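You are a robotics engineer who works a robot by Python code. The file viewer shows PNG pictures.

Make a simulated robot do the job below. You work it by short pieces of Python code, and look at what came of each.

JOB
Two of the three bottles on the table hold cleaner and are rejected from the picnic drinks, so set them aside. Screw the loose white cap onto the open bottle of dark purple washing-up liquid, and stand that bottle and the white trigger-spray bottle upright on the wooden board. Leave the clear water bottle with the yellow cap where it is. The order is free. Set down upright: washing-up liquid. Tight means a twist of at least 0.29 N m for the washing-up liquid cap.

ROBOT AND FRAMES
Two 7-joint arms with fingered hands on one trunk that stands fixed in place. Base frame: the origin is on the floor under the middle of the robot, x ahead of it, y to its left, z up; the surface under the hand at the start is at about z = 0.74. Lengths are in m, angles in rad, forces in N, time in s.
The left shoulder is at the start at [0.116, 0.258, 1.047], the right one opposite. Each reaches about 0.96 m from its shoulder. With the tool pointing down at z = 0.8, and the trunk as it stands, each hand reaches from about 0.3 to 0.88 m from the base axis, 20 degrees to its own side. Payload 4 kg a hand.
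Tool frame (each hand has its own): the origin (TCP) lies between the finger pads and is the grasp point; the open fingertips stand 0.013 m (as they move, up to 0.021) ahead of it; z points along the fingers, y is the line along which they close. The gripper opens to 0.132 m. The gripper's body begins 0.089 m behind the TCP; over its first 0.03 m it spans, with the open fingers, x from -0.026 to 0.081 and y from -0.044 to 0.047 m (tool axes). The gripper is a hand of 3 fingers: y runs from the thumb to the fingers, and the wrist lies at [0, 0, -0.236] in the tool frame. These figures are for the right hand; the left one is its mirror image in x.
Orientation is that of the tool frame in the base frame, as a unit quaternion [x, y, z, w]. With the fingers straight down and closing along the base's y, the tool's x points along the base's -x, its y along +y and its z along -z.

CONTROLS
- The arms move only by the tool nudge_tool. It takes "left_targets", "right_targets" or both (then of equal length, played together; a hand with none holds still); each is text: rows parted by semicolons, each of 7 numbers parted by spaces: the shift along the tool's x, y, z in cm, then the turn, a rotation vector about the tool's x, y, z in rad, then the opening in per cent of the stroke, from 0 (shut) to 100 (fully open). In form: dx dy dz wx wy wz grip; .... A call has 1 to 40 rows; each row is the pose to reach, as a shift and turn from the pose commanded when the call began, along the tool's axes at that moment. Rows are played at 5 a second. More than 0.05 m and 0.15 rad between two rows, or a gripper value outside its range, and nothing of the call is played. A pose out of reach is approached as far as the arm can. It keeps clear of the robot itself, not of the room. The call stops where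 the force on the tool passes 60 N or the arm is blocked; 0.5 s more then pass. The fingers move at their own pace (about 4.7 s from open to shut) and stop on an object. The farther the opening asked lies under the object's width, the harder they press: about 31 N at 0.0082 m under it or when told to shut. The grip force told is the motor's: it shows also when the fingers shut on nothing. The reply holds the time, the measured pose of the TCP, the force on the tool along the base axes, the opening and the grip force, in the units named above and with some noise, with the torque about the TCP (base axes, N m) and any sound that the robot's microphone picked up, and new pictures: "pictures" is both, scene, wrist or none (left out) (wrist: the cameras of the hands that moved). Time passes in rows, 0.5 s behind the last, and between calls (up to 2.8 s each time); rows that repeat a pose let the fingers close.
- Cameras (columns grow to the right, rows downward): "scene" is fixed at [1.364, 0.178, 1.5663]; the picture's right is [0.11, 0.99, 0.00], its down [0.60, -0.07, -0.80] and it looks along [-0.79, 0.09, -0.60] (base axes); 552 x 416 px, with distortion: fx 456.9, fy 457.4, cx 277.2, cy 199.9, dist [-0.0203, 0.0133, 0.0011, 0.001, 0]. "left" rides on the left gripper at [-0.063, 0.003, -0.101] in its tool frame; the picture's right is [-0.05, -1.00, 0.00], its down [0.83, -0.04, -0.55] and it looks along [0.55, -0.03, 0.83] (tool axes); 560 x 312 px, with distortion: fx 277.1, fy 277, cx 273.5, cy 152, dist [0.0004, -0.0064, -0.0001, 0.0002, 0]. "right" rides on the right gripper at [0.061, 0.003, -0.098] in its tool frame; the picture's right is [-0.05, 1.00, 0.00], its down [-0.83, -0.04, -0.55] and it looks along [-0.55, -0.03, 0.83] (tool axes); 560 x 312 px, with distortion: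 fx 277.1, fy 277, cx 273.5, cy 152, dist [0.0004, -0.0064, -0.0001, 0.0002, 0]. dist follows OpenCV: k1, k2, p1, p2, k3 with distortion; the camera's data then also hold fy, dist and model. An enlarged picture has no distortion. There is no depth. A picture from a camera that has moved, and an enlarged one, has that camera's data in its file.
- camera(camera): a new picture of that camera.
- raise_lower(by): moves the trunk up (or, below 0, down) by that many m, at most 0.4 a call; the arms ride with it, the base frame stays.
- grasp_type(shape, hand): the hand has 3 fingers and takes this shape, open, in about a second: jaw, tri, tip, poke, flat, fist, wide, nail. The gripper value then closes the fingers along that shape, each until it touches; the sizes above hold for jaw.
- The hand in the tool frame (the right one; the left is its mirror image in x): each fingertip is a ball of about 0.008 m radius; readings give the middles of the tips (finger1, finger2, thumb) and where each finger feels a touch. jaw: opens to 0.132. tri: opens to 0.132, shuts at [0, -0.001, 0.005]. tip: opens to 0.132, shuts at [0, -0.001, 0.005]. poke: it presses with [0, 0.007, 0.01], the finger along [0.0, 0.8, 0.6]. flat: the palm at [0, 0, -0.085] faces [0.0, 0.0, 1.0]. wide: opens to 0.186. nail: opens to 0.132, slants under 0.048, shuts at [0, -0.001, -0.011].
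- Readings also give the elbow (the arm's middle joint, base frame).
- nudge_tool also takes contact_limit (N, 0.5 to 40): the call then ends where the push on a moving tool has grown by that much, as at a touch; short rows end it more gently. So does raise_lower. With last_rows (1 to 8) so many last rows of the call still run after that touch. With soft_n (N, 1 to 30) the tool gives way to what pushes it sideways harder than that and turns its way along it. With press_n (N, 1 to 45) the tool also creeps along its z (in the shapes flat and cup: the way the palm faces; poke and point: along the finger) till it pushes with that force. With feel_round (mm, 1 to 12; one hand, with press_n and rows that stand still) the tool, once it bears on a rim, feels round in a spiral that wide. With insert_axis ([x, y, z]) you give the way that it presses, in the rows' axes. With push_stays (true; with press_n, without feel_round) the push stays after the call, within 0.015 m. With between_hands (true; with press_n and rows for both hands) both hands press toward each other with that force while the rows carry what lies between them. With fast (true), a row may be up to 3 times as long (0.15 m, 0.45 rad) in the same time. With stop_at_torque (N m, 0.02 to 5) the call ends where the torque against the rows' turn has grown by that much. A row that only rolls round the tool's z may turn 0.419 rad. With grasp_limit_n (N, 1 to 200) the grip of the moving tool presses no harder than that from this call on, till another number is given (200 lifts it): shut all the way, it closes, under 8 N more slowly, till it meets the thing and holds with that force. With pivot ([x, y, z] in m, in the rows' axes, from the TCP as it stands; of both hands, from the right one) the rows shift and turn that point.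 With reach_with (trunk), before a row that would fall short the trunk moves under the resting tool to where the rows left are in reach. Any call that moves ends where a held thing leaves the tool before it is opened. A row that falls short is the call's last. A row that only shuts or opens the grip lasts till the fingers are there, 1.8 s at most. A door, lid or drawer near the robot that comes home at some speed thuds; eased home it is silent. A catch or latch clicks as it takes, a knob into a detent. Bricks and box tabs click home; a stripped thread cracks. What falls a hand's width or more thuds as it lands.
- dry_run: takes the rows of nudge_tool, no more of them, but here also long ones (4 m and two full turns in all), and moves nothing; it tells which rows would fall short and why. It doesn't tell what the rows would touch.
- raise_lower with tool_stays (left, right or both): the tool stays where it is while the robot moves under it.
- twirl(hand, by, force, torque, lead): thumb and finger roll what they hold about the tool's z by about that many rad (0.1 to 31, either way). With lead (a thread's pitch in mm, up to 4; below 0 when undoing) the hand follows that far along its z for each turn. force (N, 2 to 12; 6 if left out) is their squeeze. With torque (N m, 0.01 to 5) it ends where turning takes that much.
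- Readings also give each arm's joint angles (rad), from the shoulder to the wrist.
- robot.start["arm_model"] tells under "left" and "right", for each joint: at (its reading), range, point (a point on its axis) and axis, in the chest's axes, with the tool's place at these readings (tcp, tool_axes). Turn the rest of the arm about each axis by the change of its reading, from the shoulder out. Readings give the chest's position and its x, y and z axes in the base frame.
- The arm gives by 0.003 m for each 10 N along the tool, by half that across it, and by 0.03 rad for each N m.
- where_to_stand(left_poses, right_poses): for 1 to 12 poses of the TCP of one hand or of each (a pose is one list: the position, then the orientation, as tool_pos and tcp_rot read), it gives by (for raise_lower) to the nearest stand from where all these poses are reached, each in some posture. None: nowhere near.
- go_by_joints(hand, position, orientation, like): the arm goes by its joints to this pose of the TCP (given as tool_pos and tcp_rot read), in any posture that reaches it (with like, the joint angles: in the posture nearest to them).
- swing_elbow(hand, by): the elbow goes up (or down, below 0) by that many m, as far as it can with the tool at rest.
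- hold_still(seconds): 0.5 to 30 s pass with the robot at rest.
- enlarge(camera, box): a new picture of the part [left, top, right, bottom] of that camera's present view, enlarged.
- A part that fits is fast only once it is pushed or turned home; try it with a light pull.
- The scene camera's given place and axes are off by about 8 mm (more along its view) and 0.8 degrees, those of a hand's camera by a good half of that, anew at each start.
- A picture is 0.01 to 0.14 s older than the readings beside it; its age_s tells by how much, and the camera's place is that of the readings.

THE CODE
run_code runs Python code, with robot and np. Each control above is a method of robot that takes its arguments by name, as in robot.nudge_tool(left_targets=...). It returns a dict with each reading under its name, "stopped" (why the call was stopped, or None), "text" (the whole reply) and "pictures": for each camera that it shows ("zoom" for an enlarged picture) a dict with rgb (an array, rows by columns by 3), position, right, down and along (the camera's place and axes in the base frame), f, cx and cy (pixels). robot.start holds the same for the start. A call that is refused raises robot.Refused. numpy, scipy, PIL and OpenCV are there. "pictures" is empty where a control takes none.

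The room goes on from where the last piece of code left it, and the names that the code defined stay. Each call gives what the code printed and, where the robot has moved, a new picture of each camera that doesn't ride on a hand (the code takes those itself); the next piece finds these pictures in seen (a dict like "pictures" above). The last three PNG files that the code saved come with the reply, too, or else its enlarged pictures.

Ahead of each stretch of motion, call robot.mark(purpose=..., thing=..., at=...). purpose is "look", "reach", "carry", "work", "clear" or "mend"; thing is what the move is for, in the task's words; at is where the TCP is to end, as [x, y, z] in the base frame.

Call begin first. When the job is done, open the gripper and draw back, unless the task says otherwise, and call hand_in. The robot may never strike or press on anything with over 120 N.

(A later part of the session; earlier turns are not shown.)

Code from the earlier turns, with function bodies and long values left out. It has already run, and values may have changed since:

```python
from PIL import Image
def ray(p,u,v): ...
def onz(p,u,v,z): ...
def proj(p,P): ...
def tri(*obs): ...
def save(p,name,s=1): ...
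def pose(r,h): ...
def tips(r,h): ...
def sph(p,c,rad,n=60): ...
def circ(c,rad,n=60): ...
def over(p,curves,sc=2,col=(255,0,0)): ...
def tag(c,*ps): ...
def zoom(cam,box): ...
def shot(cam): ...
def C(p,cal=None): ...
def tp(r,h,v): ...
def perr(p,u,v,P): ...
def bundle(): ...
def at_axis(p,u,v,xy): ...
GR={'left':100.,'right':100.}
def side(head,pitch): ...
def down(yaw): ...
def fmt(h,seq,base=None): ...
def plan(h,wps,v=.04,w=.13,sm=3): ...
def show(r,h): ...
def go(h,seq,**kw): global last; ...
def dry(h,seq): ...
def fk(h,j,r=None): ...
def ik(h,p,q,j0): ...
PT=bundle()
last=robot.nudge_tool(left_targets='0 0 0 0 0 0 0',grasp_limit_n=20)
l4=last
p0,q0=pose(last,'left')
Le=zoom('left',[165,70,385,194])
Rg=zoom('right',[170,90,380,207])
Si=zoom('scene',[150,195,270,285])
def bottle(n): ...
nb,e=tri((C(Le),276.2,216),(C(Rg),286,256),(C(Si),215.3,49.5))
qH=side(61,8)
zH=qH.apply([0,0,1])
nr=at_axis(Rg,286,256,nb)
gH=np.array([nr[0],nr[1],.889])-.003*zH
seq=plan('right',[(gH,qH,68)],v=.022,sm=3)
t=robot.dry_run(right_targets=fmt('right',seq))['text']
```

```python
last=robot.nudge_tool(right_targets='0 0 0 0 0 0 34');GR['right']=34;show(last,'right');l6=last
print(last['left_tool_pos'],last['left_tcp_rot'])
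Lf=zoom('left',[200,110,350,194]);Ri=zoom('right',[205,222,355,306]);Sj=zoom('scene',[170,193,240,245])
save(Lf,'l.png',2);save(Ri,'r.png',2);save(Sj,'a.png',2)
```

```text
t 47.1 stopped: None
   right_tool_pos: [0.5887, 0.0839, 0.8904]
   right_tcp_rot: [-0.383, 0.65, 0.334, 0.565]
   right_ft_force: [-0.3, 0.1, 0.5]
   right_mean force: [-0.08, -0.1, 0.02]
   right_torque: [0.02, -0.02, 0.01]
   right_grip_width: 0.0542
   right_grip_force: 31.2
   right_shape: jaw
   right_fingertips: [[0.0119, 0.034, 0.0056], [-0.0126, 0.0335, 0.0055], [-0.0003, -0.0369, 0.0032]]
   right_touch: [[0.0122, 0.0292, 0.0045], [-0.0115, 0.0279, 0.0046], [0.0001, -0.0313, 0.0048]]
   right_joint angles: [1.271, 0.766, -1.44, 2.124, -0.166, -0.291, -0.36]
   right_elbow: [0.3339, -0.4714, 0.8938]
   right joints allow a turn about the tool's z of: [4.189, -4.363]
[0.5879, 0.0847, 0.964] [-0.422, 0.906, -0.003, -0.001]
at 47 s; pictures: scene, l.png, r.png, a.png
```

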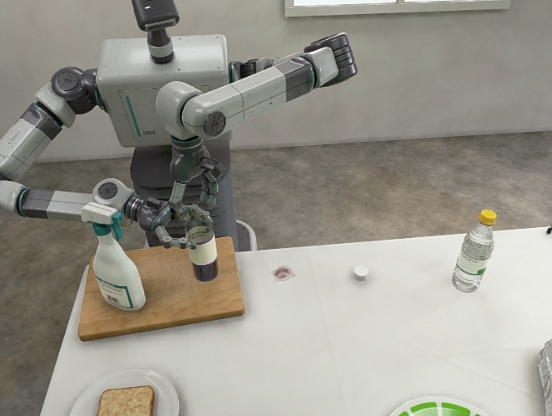

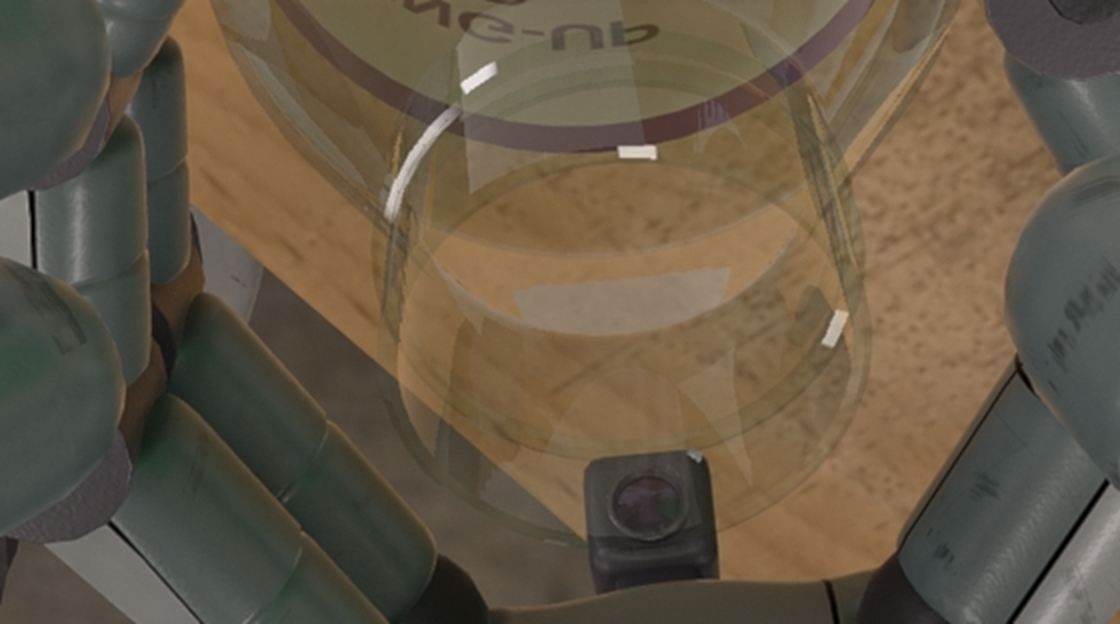

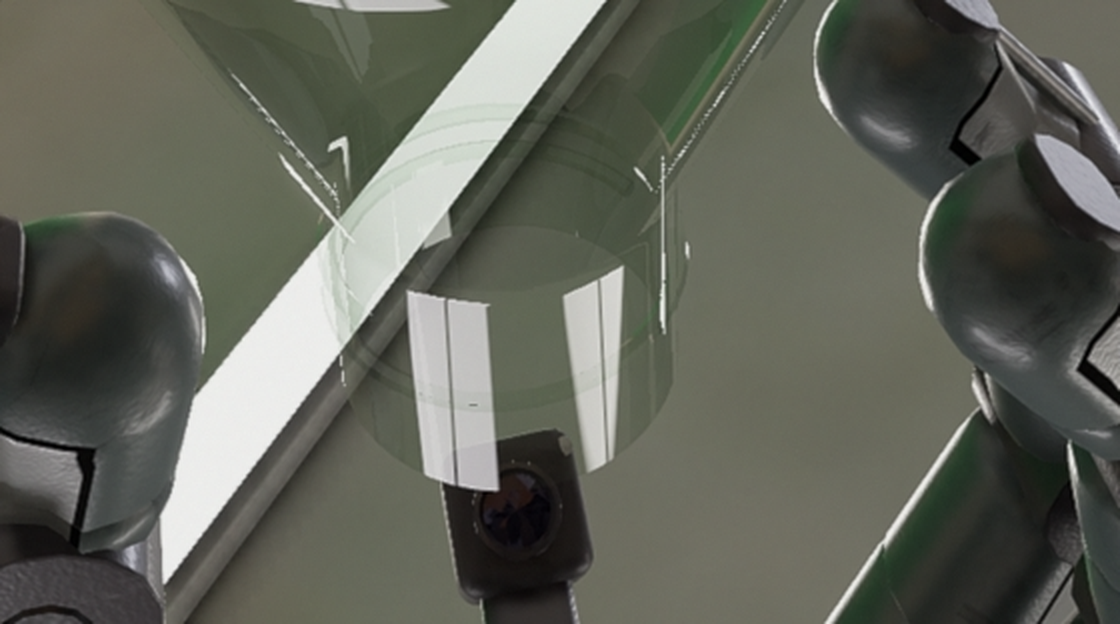

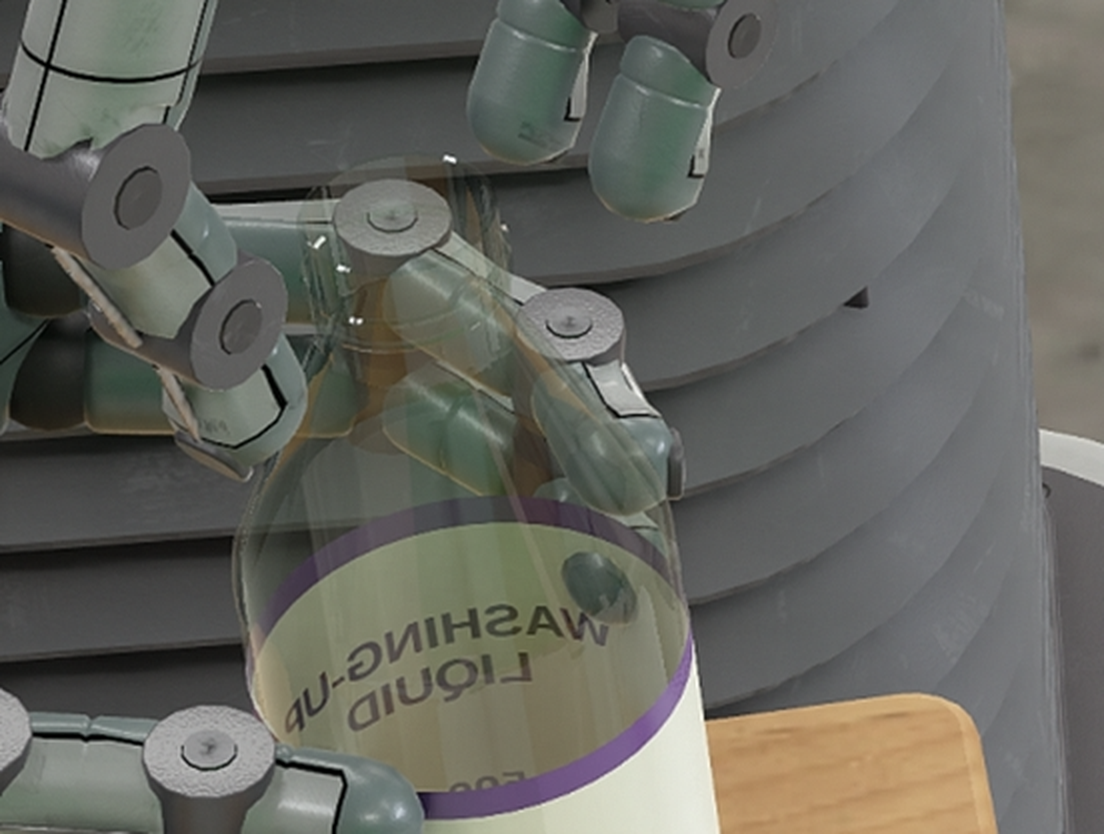

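```python
NB,e=tri((C(Lf),313.2,175.2),(C(Ri),253.7,179.2),(C(Sj),199.7,110.7));print(NB,e,onz(C(Lf),313.2,175.2,.9715))
CP=PT['cap'].copy();p0,q0=pose(last,'left')
seq=plan('left',[(p0+[0,0,.06],q0,42,.02),([.595,.17,1.02],down(66),44),([CP[0],CP[1],.84],down(130),47),([CP[0],CP[1],.795],down(130),47,.018)],v=.04,sm=3)
t=robot.dry_run(left_targets=fmt('left',seq))['text'];print(len(seq),t)
print([tuple(s_[0].round(3)) for s_ in seq[:7]])
if 'every row' in t:
    robot.mark(purpose='reach',thing='loose white cap',at=[CP[0],CP[1],.758])
    r=go('left',seq);l7=last
    Lg=zoom('left',[165,50,385,174]);Sk=zoom('scene',[325,240,395,292])
    def capc(c): return [circ(c,.0175),circ([c[0],c[1],.742],.0175)]
    Image.fromarray(over(C(Lg),capc(CP))).save('l.png');Image.fromarray(over(C(Sk),capc(CP)+[sph(C(Sk),t,.008,24) for t in tips(last,'left')])).save('a.png')
    Rj=zoom('right',[205,222,355,306]);save(Rj,'r.png',2);Sl=zoom('scene',[170,183,240,235])
```

```text
[0.5917 0.0833 0.9713] [np.float64(0.0011373743338845845), np.float64(0.0019044831003090102), np.float64(0.0007847890227743075)] [0.5928 0.0843 0.9715]
20 every row is in reach
left fingertips at the last pose, as now bent (base frame): [[0.589, 0.448, 0.792], [0.604, 0.429, 0.792], [0.651, 0.483, 0.793]]
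[(np.float64(0.588), np.float64(0.085), np.float64(0.967)), (np.float64(0.588), np.float64(0.085), np.float64(0.977)), (np.float64(0.588), np.float64(0.085), np.float64(0.992)), (np.float64(0.588), np.float64(0.09), np.float64(1.008)), (np.float64(0.59), np.float64(0.107), np.float64(1.018)), (np.float64(0.592), np.float64(0.135), np.float64(1.02)), (np.float64(0.595), np.float64(0.171), np.float64(1.012))]
t 52.1 stopped: None
   left_tool_pos: [0.6225, 0.4599, 0.7974]
   left_tcp_rot: [0.906, -0.424, -0.002, -0.003]
   left_ft_force: [0.4, -0.3, 0.3]
   left_torque: [-0.04, 0.0, 0.0]
   left_grip_width: 0.0611
   left_grip_force: 0.0
   left_shape: jaw
   left_fingertips: [[-0.0124, 0.0389, 0.0052], [0.0118, 0.038, 0.0048], [0.0002, -0.0396, 0.0041]]
   left_joint angles: [2.302, 1.189, -2.122, 1.442, -1.41, 1.414, 0.894]
   left_elbow: [0.263, 0.561, 1.0913]
   left joints allow a turn about the tool's z of: [3.84, -2.094]
at 52 s; pictures: scene, l.png, a.png, r.png
```

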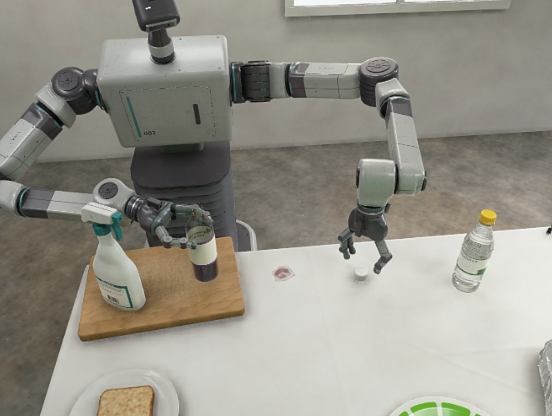

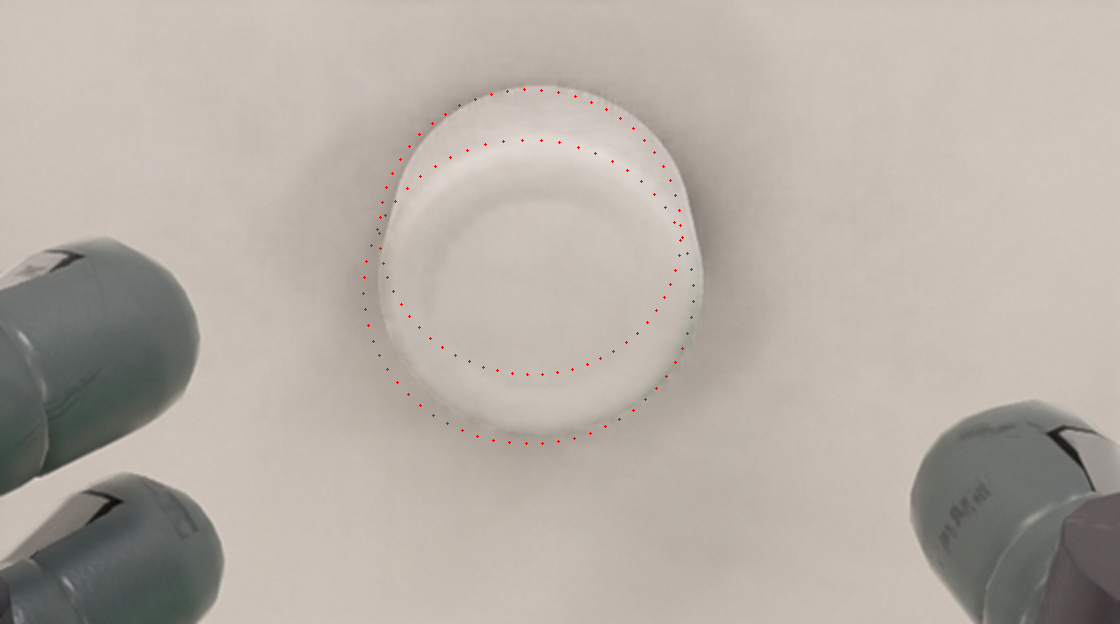

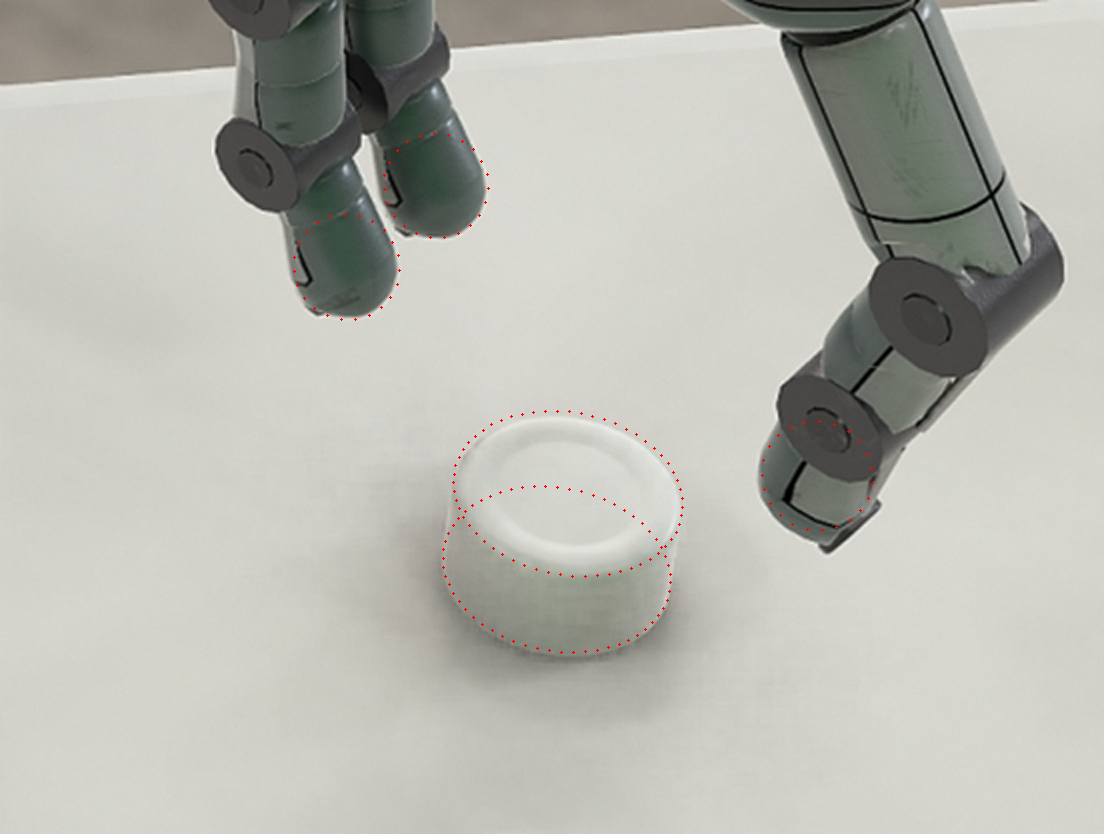

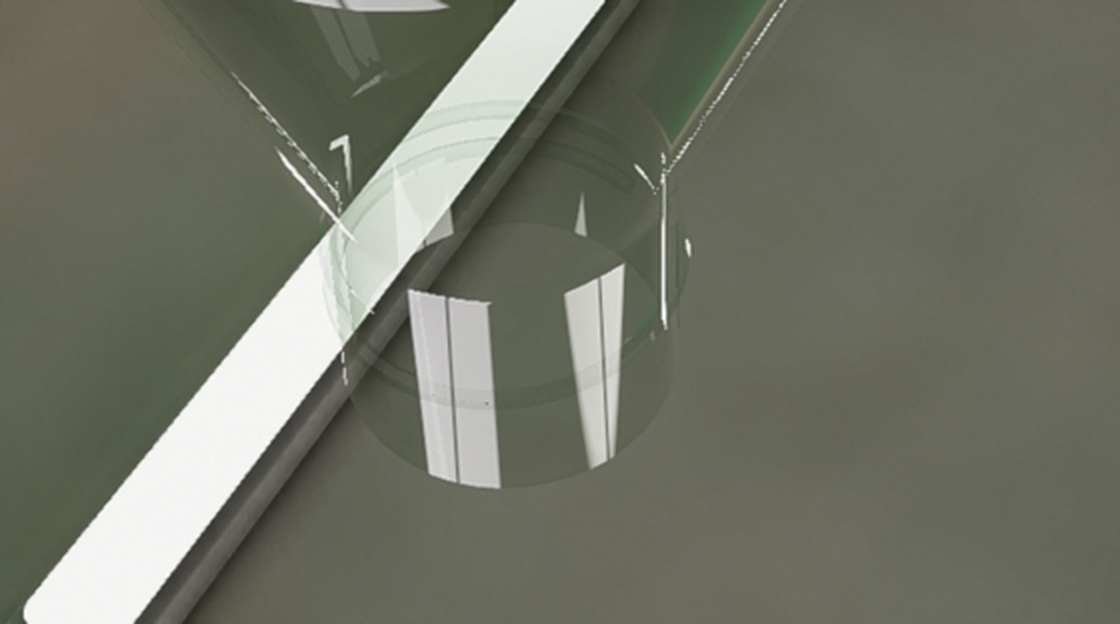

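```python
c1=onz(C(Lg),270.2,143.7,.7575);c2,e=tri((C(Lg),270.2,143.7),(C(Sk),283.5,247.5));print(c1,c2,e)
gC=np.array([*((c1+c2)/2)[:2],.7578])+down(130).apply([0,-.0008,0]);print(gC)
seq=plan('left',[(gC+[0,0,.012],down(130),44),(gC,down(130),42,.005)],v=.008,sm=2)
r=go('left',seq,contact_limit=4)
Lh=zoom('left',[165,70,385,194]);save(Lh,'l.png',2);save(zoom('scene',[325,240,395,292]),'a.png',2)
```

```text
[0.6204 0.4613 0.7575] [0.62   0.4606 0.7576] [np.float64(0.0007663985351899976), np.float64(0.0007663985351900026)]
[0.6208 0.4615 0.7578]
t 54.4 stopped: None
   left_tool_pos: [0.6218, 0.4604, 0.7562]
   left_tcp_rot: [0.905, -0.425, -0.001, 0.002]
   left_ft_force: [0.0, -0.3, 0.3]
   left_torque: [0.02, 0.01, 0.03]
   left_grip_width: 0.0555
   left_grip_force: 0.0
   left_shape: jaw
   left_fingertips: [[-0.0121, 0.0364, 0.0055], [0.0125, 0.0357, 0.0047], [-0.0003, -0.0375, 0.0037]]
   left_joint angles: [2.224, 1.187, -2.126, 1.429, -1.41, 1.337, 0.883]
   left_elbow: [0.2642, 0.5665, 1.0773]
   left joints allow a turn about the tool's z of: [3.84, -2.094]
at 54 s; pictures: scene, l.png, a.png
```

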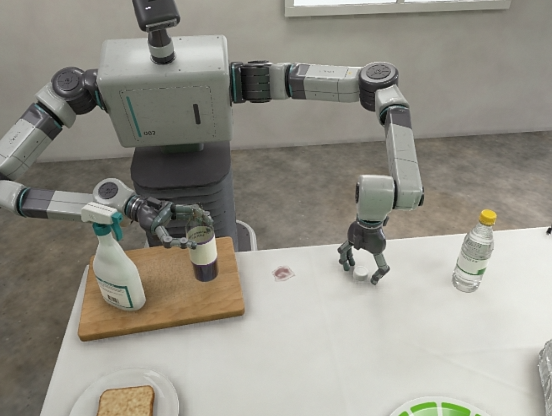

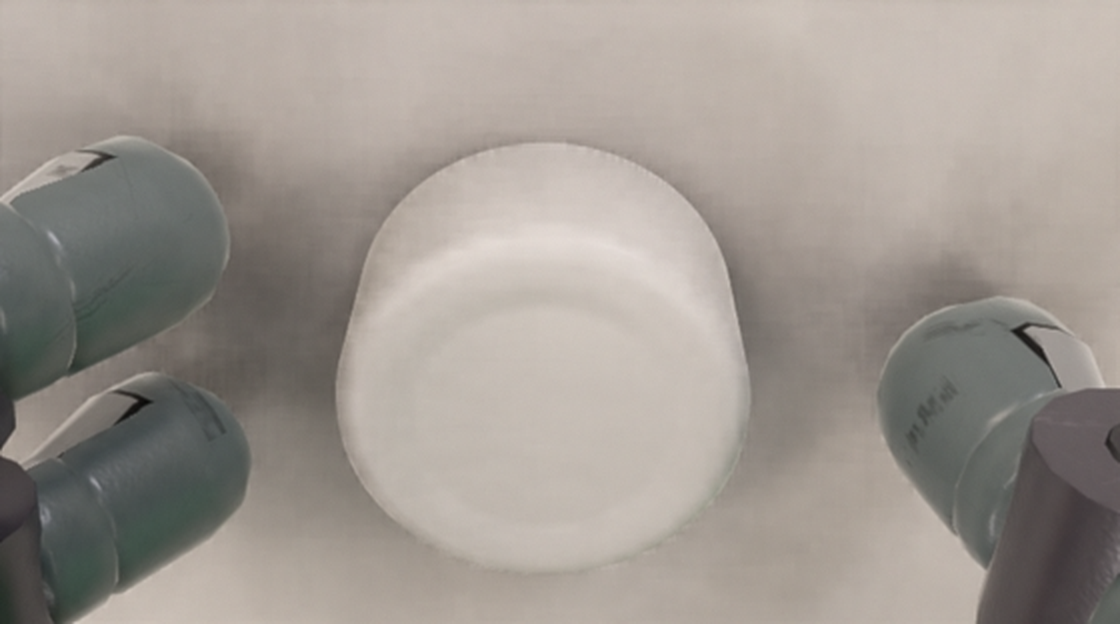

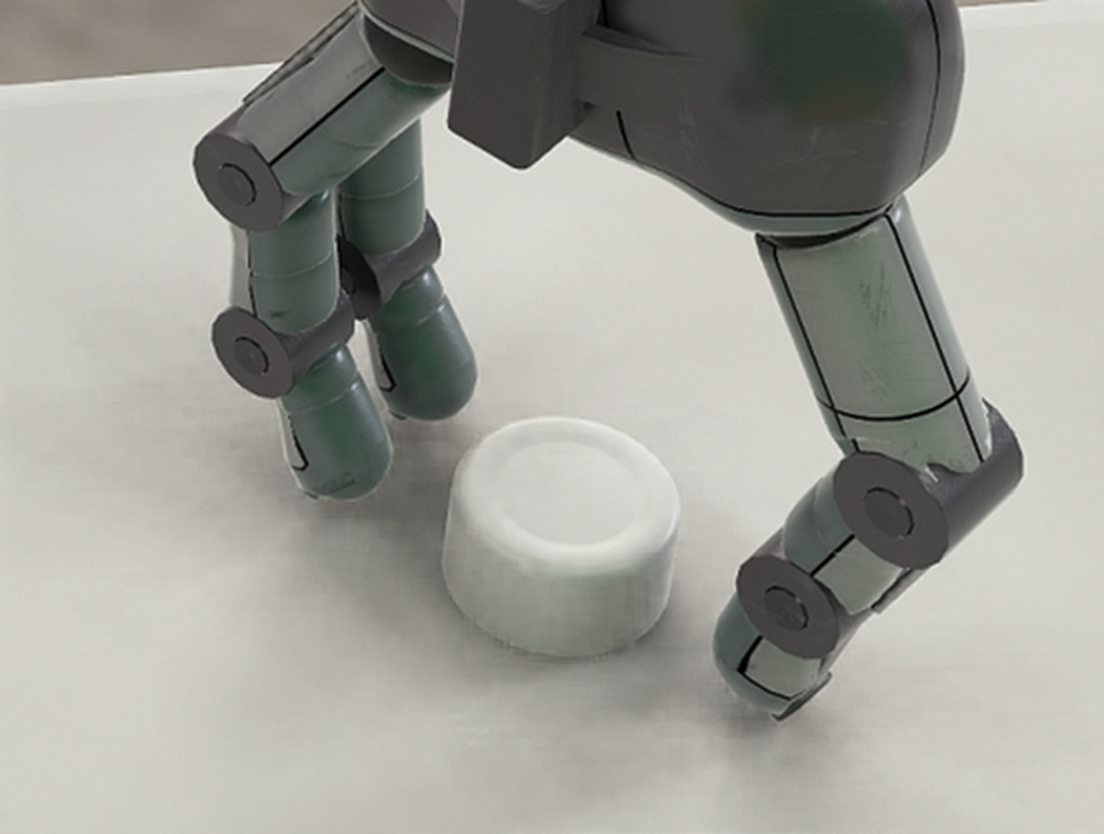

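```python
last=robot.nudge_tool(left_targets='0 0 -0.05 0 0 0 0; 0 0 -0.05 0 0 0 0',grasp_limit_n=26);GR['left']=0;show(last,'left');l8=last
Li=zoom('left',[165,70,385,194]);save(Li,'l.png',2);Sm=zoom('scene',[325,240,395,292]);save(Sm,'a.png',2)
```

```text
t 56.1 stopped: None
   left_tool_pos: [0.621, 0.4623, 0.758]
   left_tcp_rot: [0.905, -0.425, -0.001, 0.002]
   left_ft_force: [0.3, 0.5, 0.3]
   left_torque: [-0.03, -0.02, 0.01]
   left_grip_width: 0.0264
   left_grip_force: 18.7
   left_shape: jaw
   left_fingertips: [[-0.0122, 0.0213, 0.0052], [0.012, 0.023, 0.0056], [0.0001, -0.0201, 0.0044]]
   left_touch: [[-0.0082, 0.0179, 0.0047], [0.0076, 0.0182, 0.0046], [0.0013, -0.0141, 0.0032]]
   left_joint angles: [2.225, 1.189, -2.126, 1.428, -1.41, 1.339, 0.881]
   left_elbow: [0.2642, 0.5665, 1.0773]
   left joints allow a turn about the tool's z of: [3.84, -2.094]
at 56 s; pictures: scene, l.png, a.png
```

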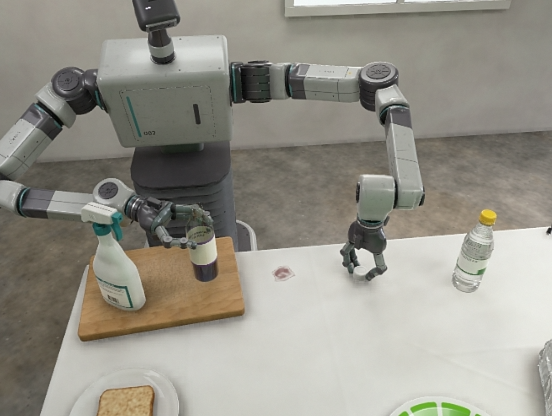

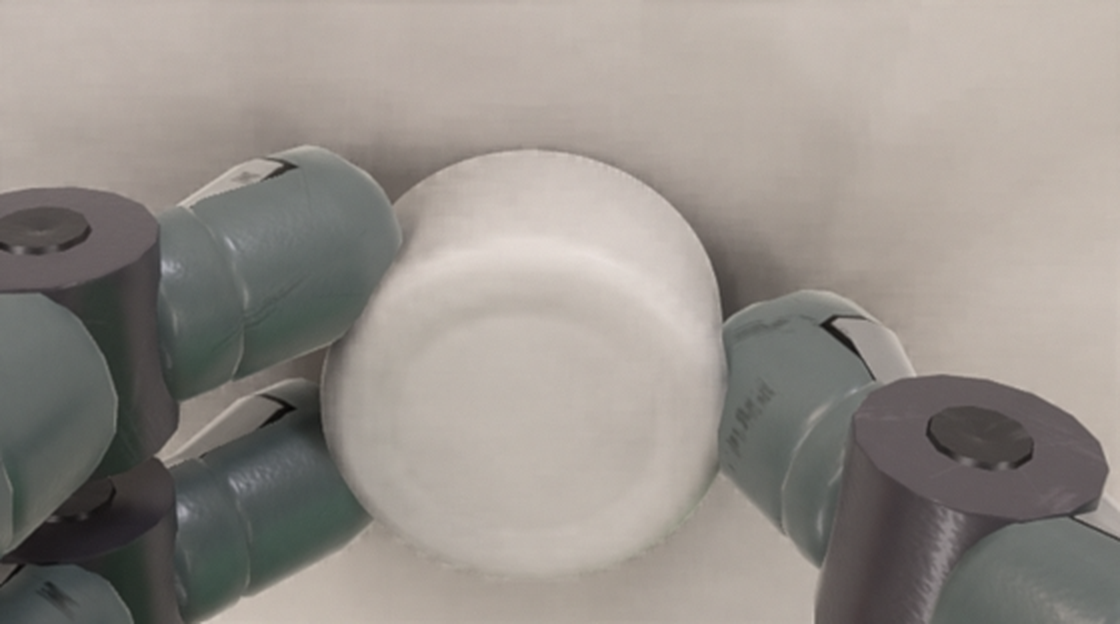

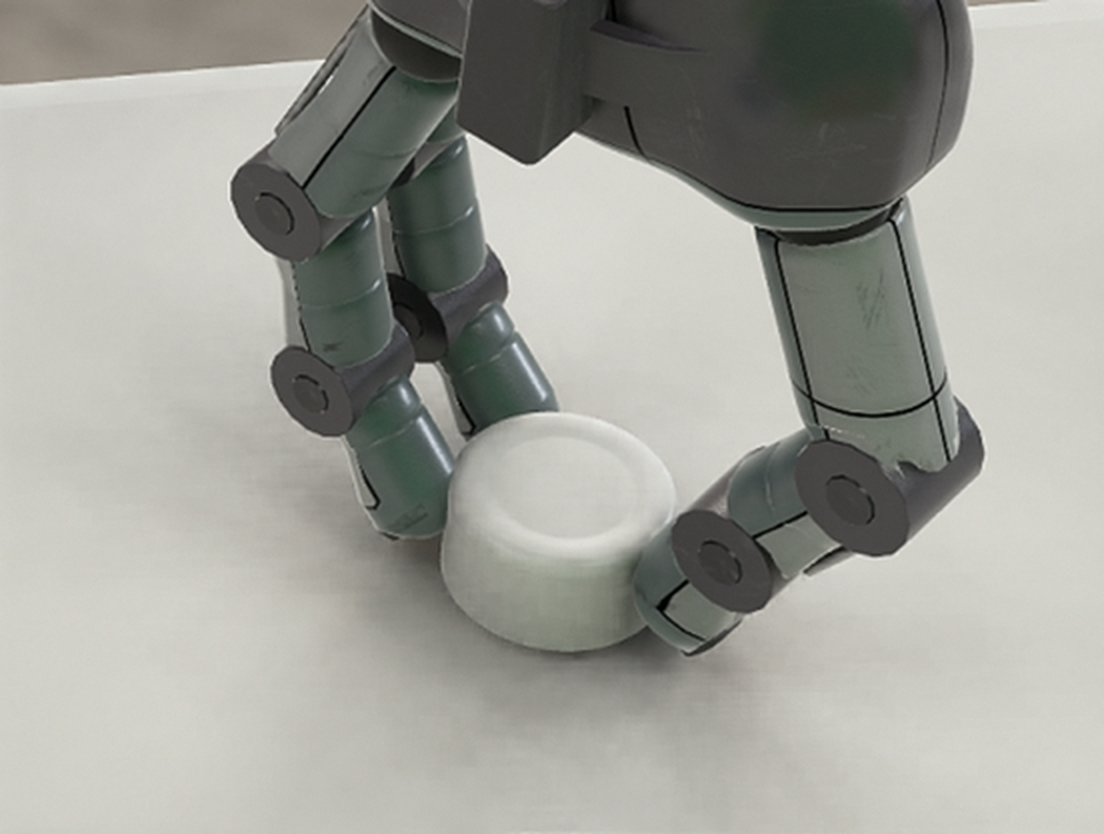

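```python
NB=np.array([.5921,.0838,.9715]);qC=down(195);off=np.array([.0005,.003,0])
p0,q0=pose(last,'left');T=NB-qC.apply(off)
seq=plan('left',[(p0+[0,0,.04],down(130),0,.02),([.597,.17,1.03],down(185),0),([T[0],T[1],1.03],qC,0,.03),([T[0],T[1],1.0],qC,0,.01)],v=.04,sm=3);seq.append(seq[-1])
t=robot.dry_run(left_targets=fmt('left',seq))['text'];print(len(seq),t)
def views():
    global Lv,Rv,Sv
    Lv=zoom('left',[165,70,385,194]);Rv=zoom('right',[190,211,370,312]);Sv=zoom('scene',[160,173,230,225])
if 'every row' in t:
    robot.mark(purpose='carry',thing='loose white cap',at=[T[0],T[1],.982])
    r=go('left',seq);l9=last
    views();save(Lv,'l.png',2);save(Rv,'r.png',2);save(Sv,'a.png',2);print(last['right_tool_pos'])
```

```text
22 every row is in reach
left fingertips at the last pose, as now bent (base frame): [[0.585, 0.062, 0.995], [0.609, 0.067, 0.995], [0.586, 0.105, 0.996]]
t 61.4 stopped: None
   left_tool_pos: [0.5911, 0.0856, 0.9996]
   left_tcp_rot: [0.991, 0.131, 0.001, 0.003]
   left_ft_force: [-0.2, -0.2, -0.3]
   left_torque: [0.02, 0.02, 0.0]
   left_grip_width: 0.0264
   left_grip_force: 18.4
   left_shape: jaw
   left_fingertips: [[-0.0116, 0.0209, 0.0053], [0.012, 0.023, 0.0056], [-0.0004, -0.0212, 0.0041]]
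   left_touch: [[-0.0085, 0.0174, 0.0055], [0.0083, 0.0186, 0.0051], [0.0011, -0.014, 0.0044]]
   left_joint angles: [2.531, 0.504, -1.957, 1.487, -1.03, 1.569, 2.709]
   left_elbow: [0.3727, 0.3979, 1.2243]
   left joints allow a turn about the tool's z of: [5.76, -0.349]
[0.5886, 0.085, 0.89]
at 61 s; pictures: scene, l.png, r.png, a.png
```

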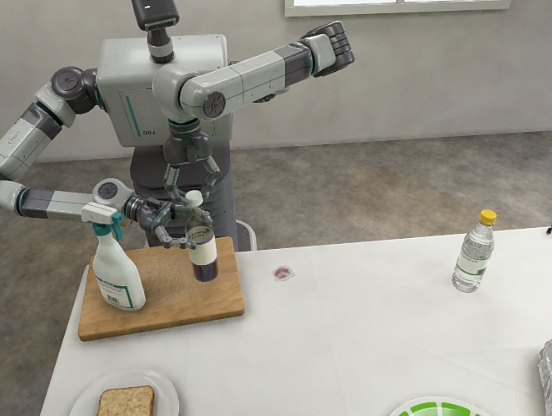

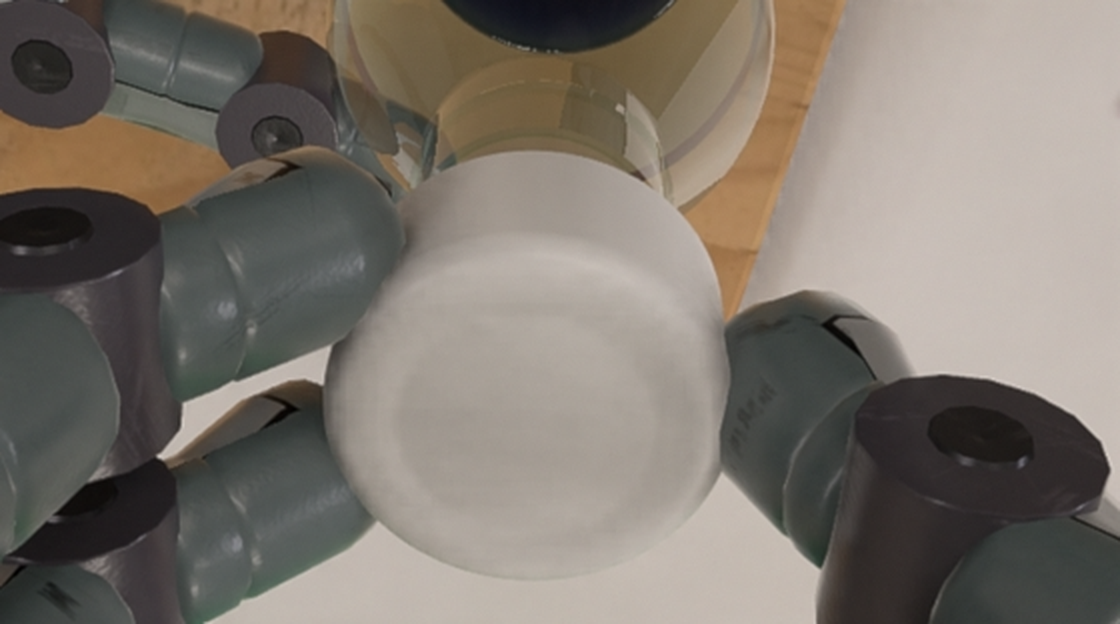

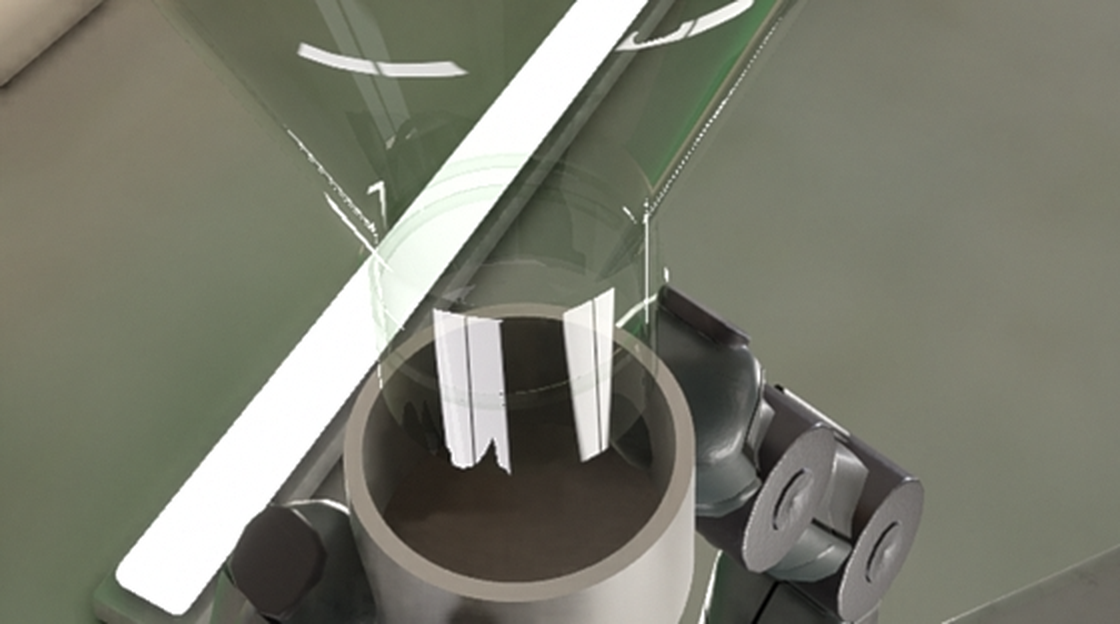

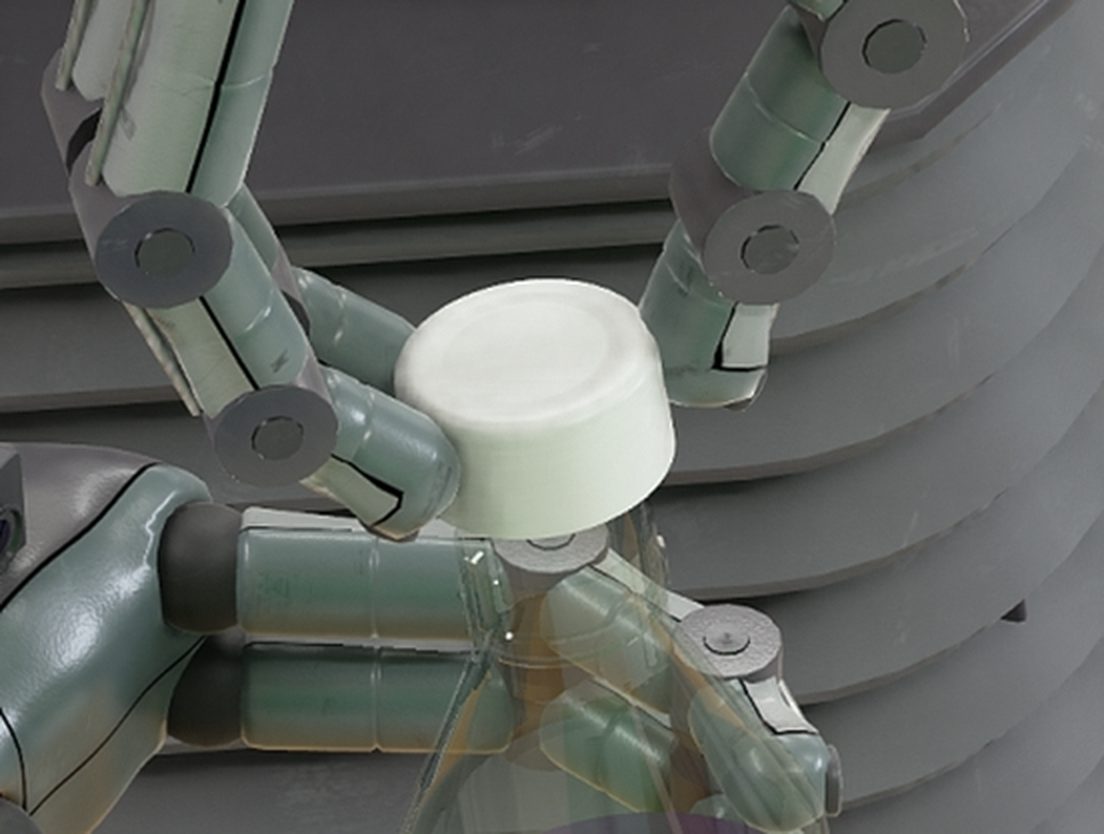

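```python
cb,e=tri((C(Rv),259.7,225.5),(C(Sv),271.7,227.5));print('cap bottom',cb,e)
n2,e=tri((C(Rv),259,184.7),(C(Sj),199.7,110.7));print('neck',n2,e)
print('diff',cb-n2)
p0,q0=pose(last,'left')
ct=onz(C(Lv),262.7,207,p0[2]-.0005);print('cap top by left',ct,q0.inv().apply(ct-p0))
def capc2(b): return [circ(b,.0173),circ(b+[0,0,.0165],.0173)]
Image.fromarray(over(C(Rv),capc2(cb)+[circ(n2,.0131)])).save('r.png')
Image.fromarray(np.vstack([over(C(Sv),capc2(cb)+[circ(n2,.0131),circ(n2-[0,0,.02],.0131)])[220:720],over(C(Sl),[circ(n2,.0131,20)])[220:620]])).save('a.png')
Image.fromarray(over(C(Lv),capc2(ct-[0,0,.0165])+[circ(NB-[0,0,.02],.0131),circ(NB-[0.001,-.0005,.058],.0312)])).save('l.png')
```

```text
cap bottom [0.5905 0.0829 0.9839] [np.float64(0.0006080663459843996), np.float64(0.000608066345984405)]
neck [0.5897 0.0825 0.9704] [np.float64(0.0015550080589428938), np.float64(0.001555008058942823)]
diff [0.0008 0.0004 0.0135]
cap top by left [0.5908 0.0838 0.9991] [-0.0007  0.0016  0.0005]
at 61 s; pictures: r.png, a.png, l.png
```

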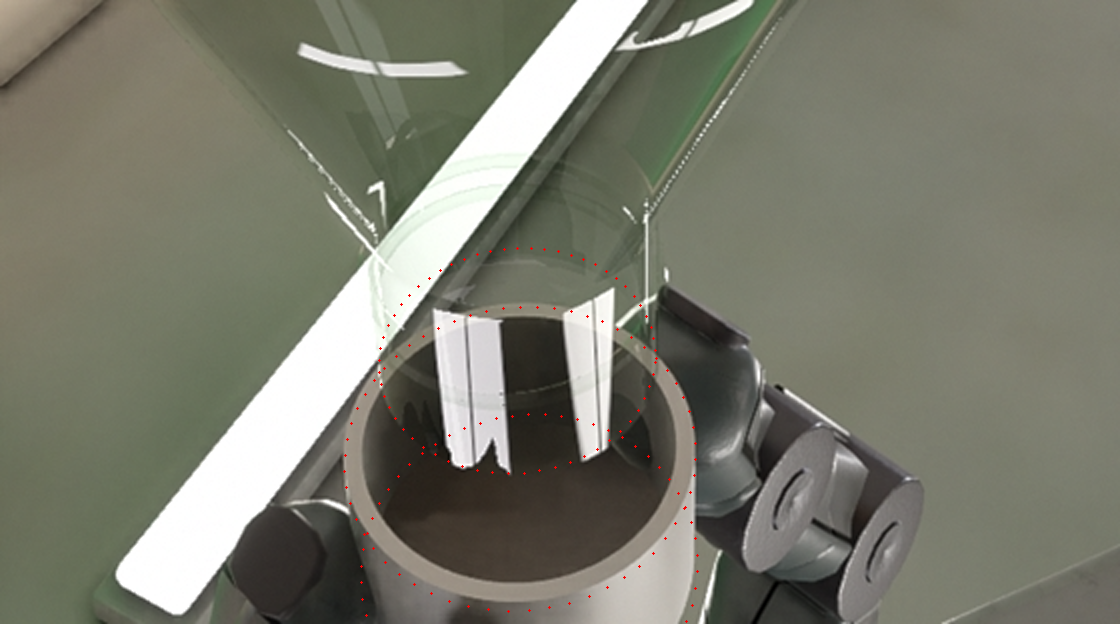

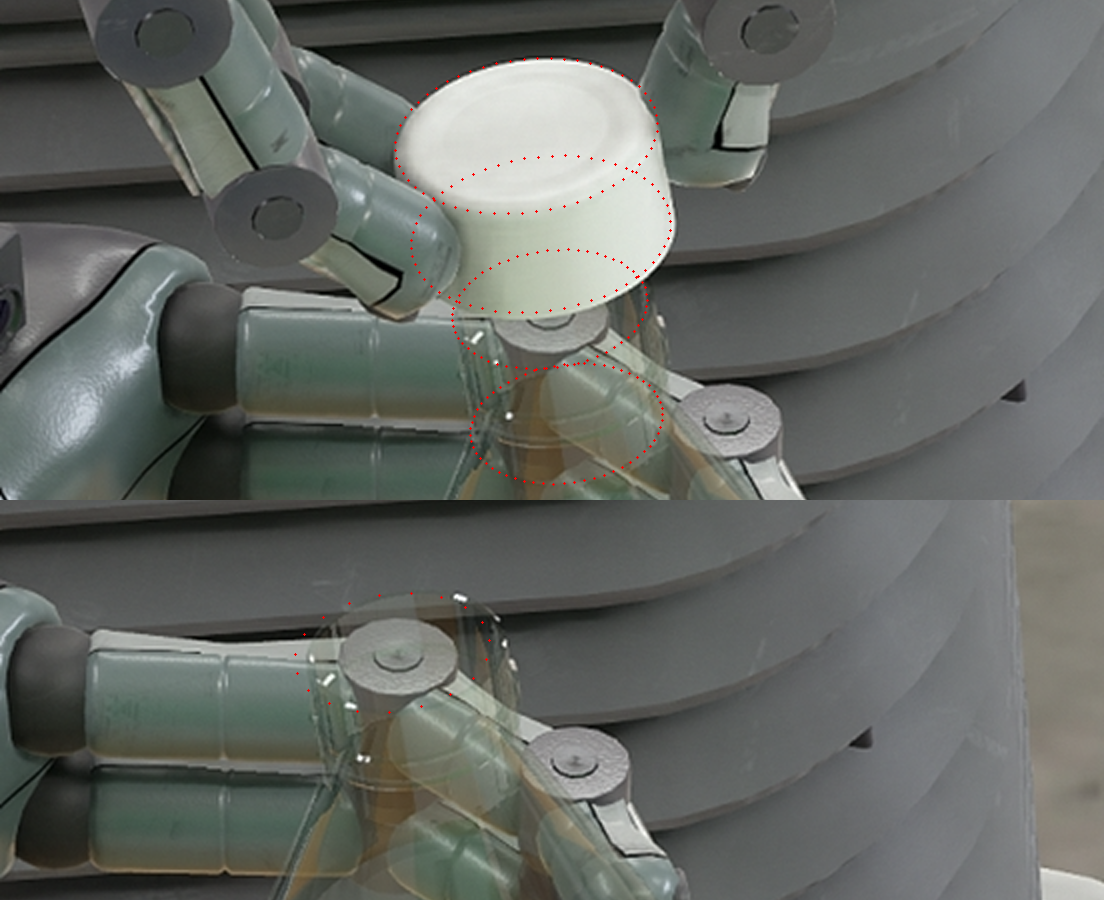

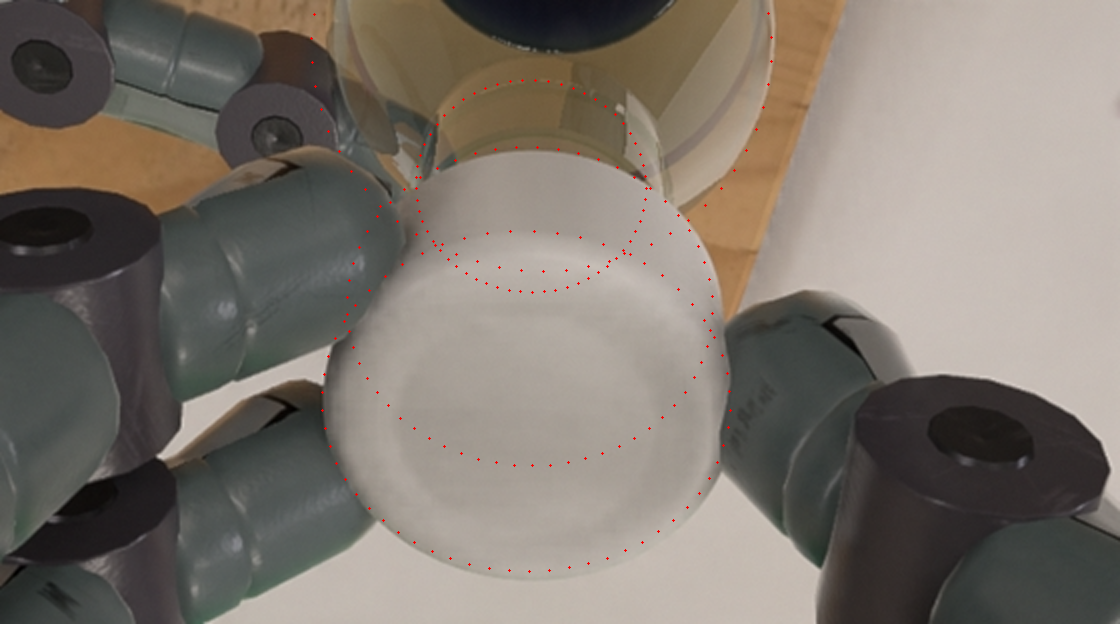

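```python
p0,q0=pose(last,'left');dxy=np.array([-.0004,.0003,0])
seq=[(p0+dxy-[0,0,d],q0,0) for d in [.004,.008,.011]+list(np.arange(.013,.031,.0015))]
r=go('left',seq,contact_limit=3.5);l10=last
views();save(Lv,'l.png',2);save(Rv,'r.png',2);save(Sv,'a.png',2);print(last['right_tool_pos'],last['right_ft_force'],last['right_torque'])
```

```text
t 63.4 stopped: stopped in row 8 (left hand): the force on the tool changed by as much as was asked; the commanded pose now lies on the row's line, as far along as the tool got
   left_tool_pos: [0.5914, 0.0864, 0.9846]
   left_tcp_rot: [0.991, 0.131, 0.001, 0.003]
   left_ft_force: [-0.2, 0.7, -0.6]
   left_torque: [-0.01, 0.01, -0.01]
   left_grip_width: 0.0273
   left_grip_force: 24.6
   left_shape: jaw
   left_fingertips: [[-0.0125, 0.0213, 0.004], [0.0114, 0.0218, 0.0054], [-0.0004, -0.0212, 0.0041]]
   left_touch: [[-0.0077, 0.0165, 0.0041], [0.0087, 0.0184, 0.0051], [0.001, -0.0153, 0.003]]
   left_joint angles: [2.513, 0.511, -1.963, 1.506, -1.044, 1.546, 2.717]
   left_elbow: [0.3766, 0.3982, 1.2131]
   left joints allow a turn about the tool's z of: [5.76, -0.349]
   stopped in row 8 (left hand): the force on the tool changed by as much as was asked; the commanded pose now lies on the row's line, as far along as the tool got
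[0.5888, 0.0851, 0.89] [-0.8, 0.2, 0.5] [0.0, -0.02, -0.02]
at 63 s; pictures: scene, l.png, r.png, a.png
```

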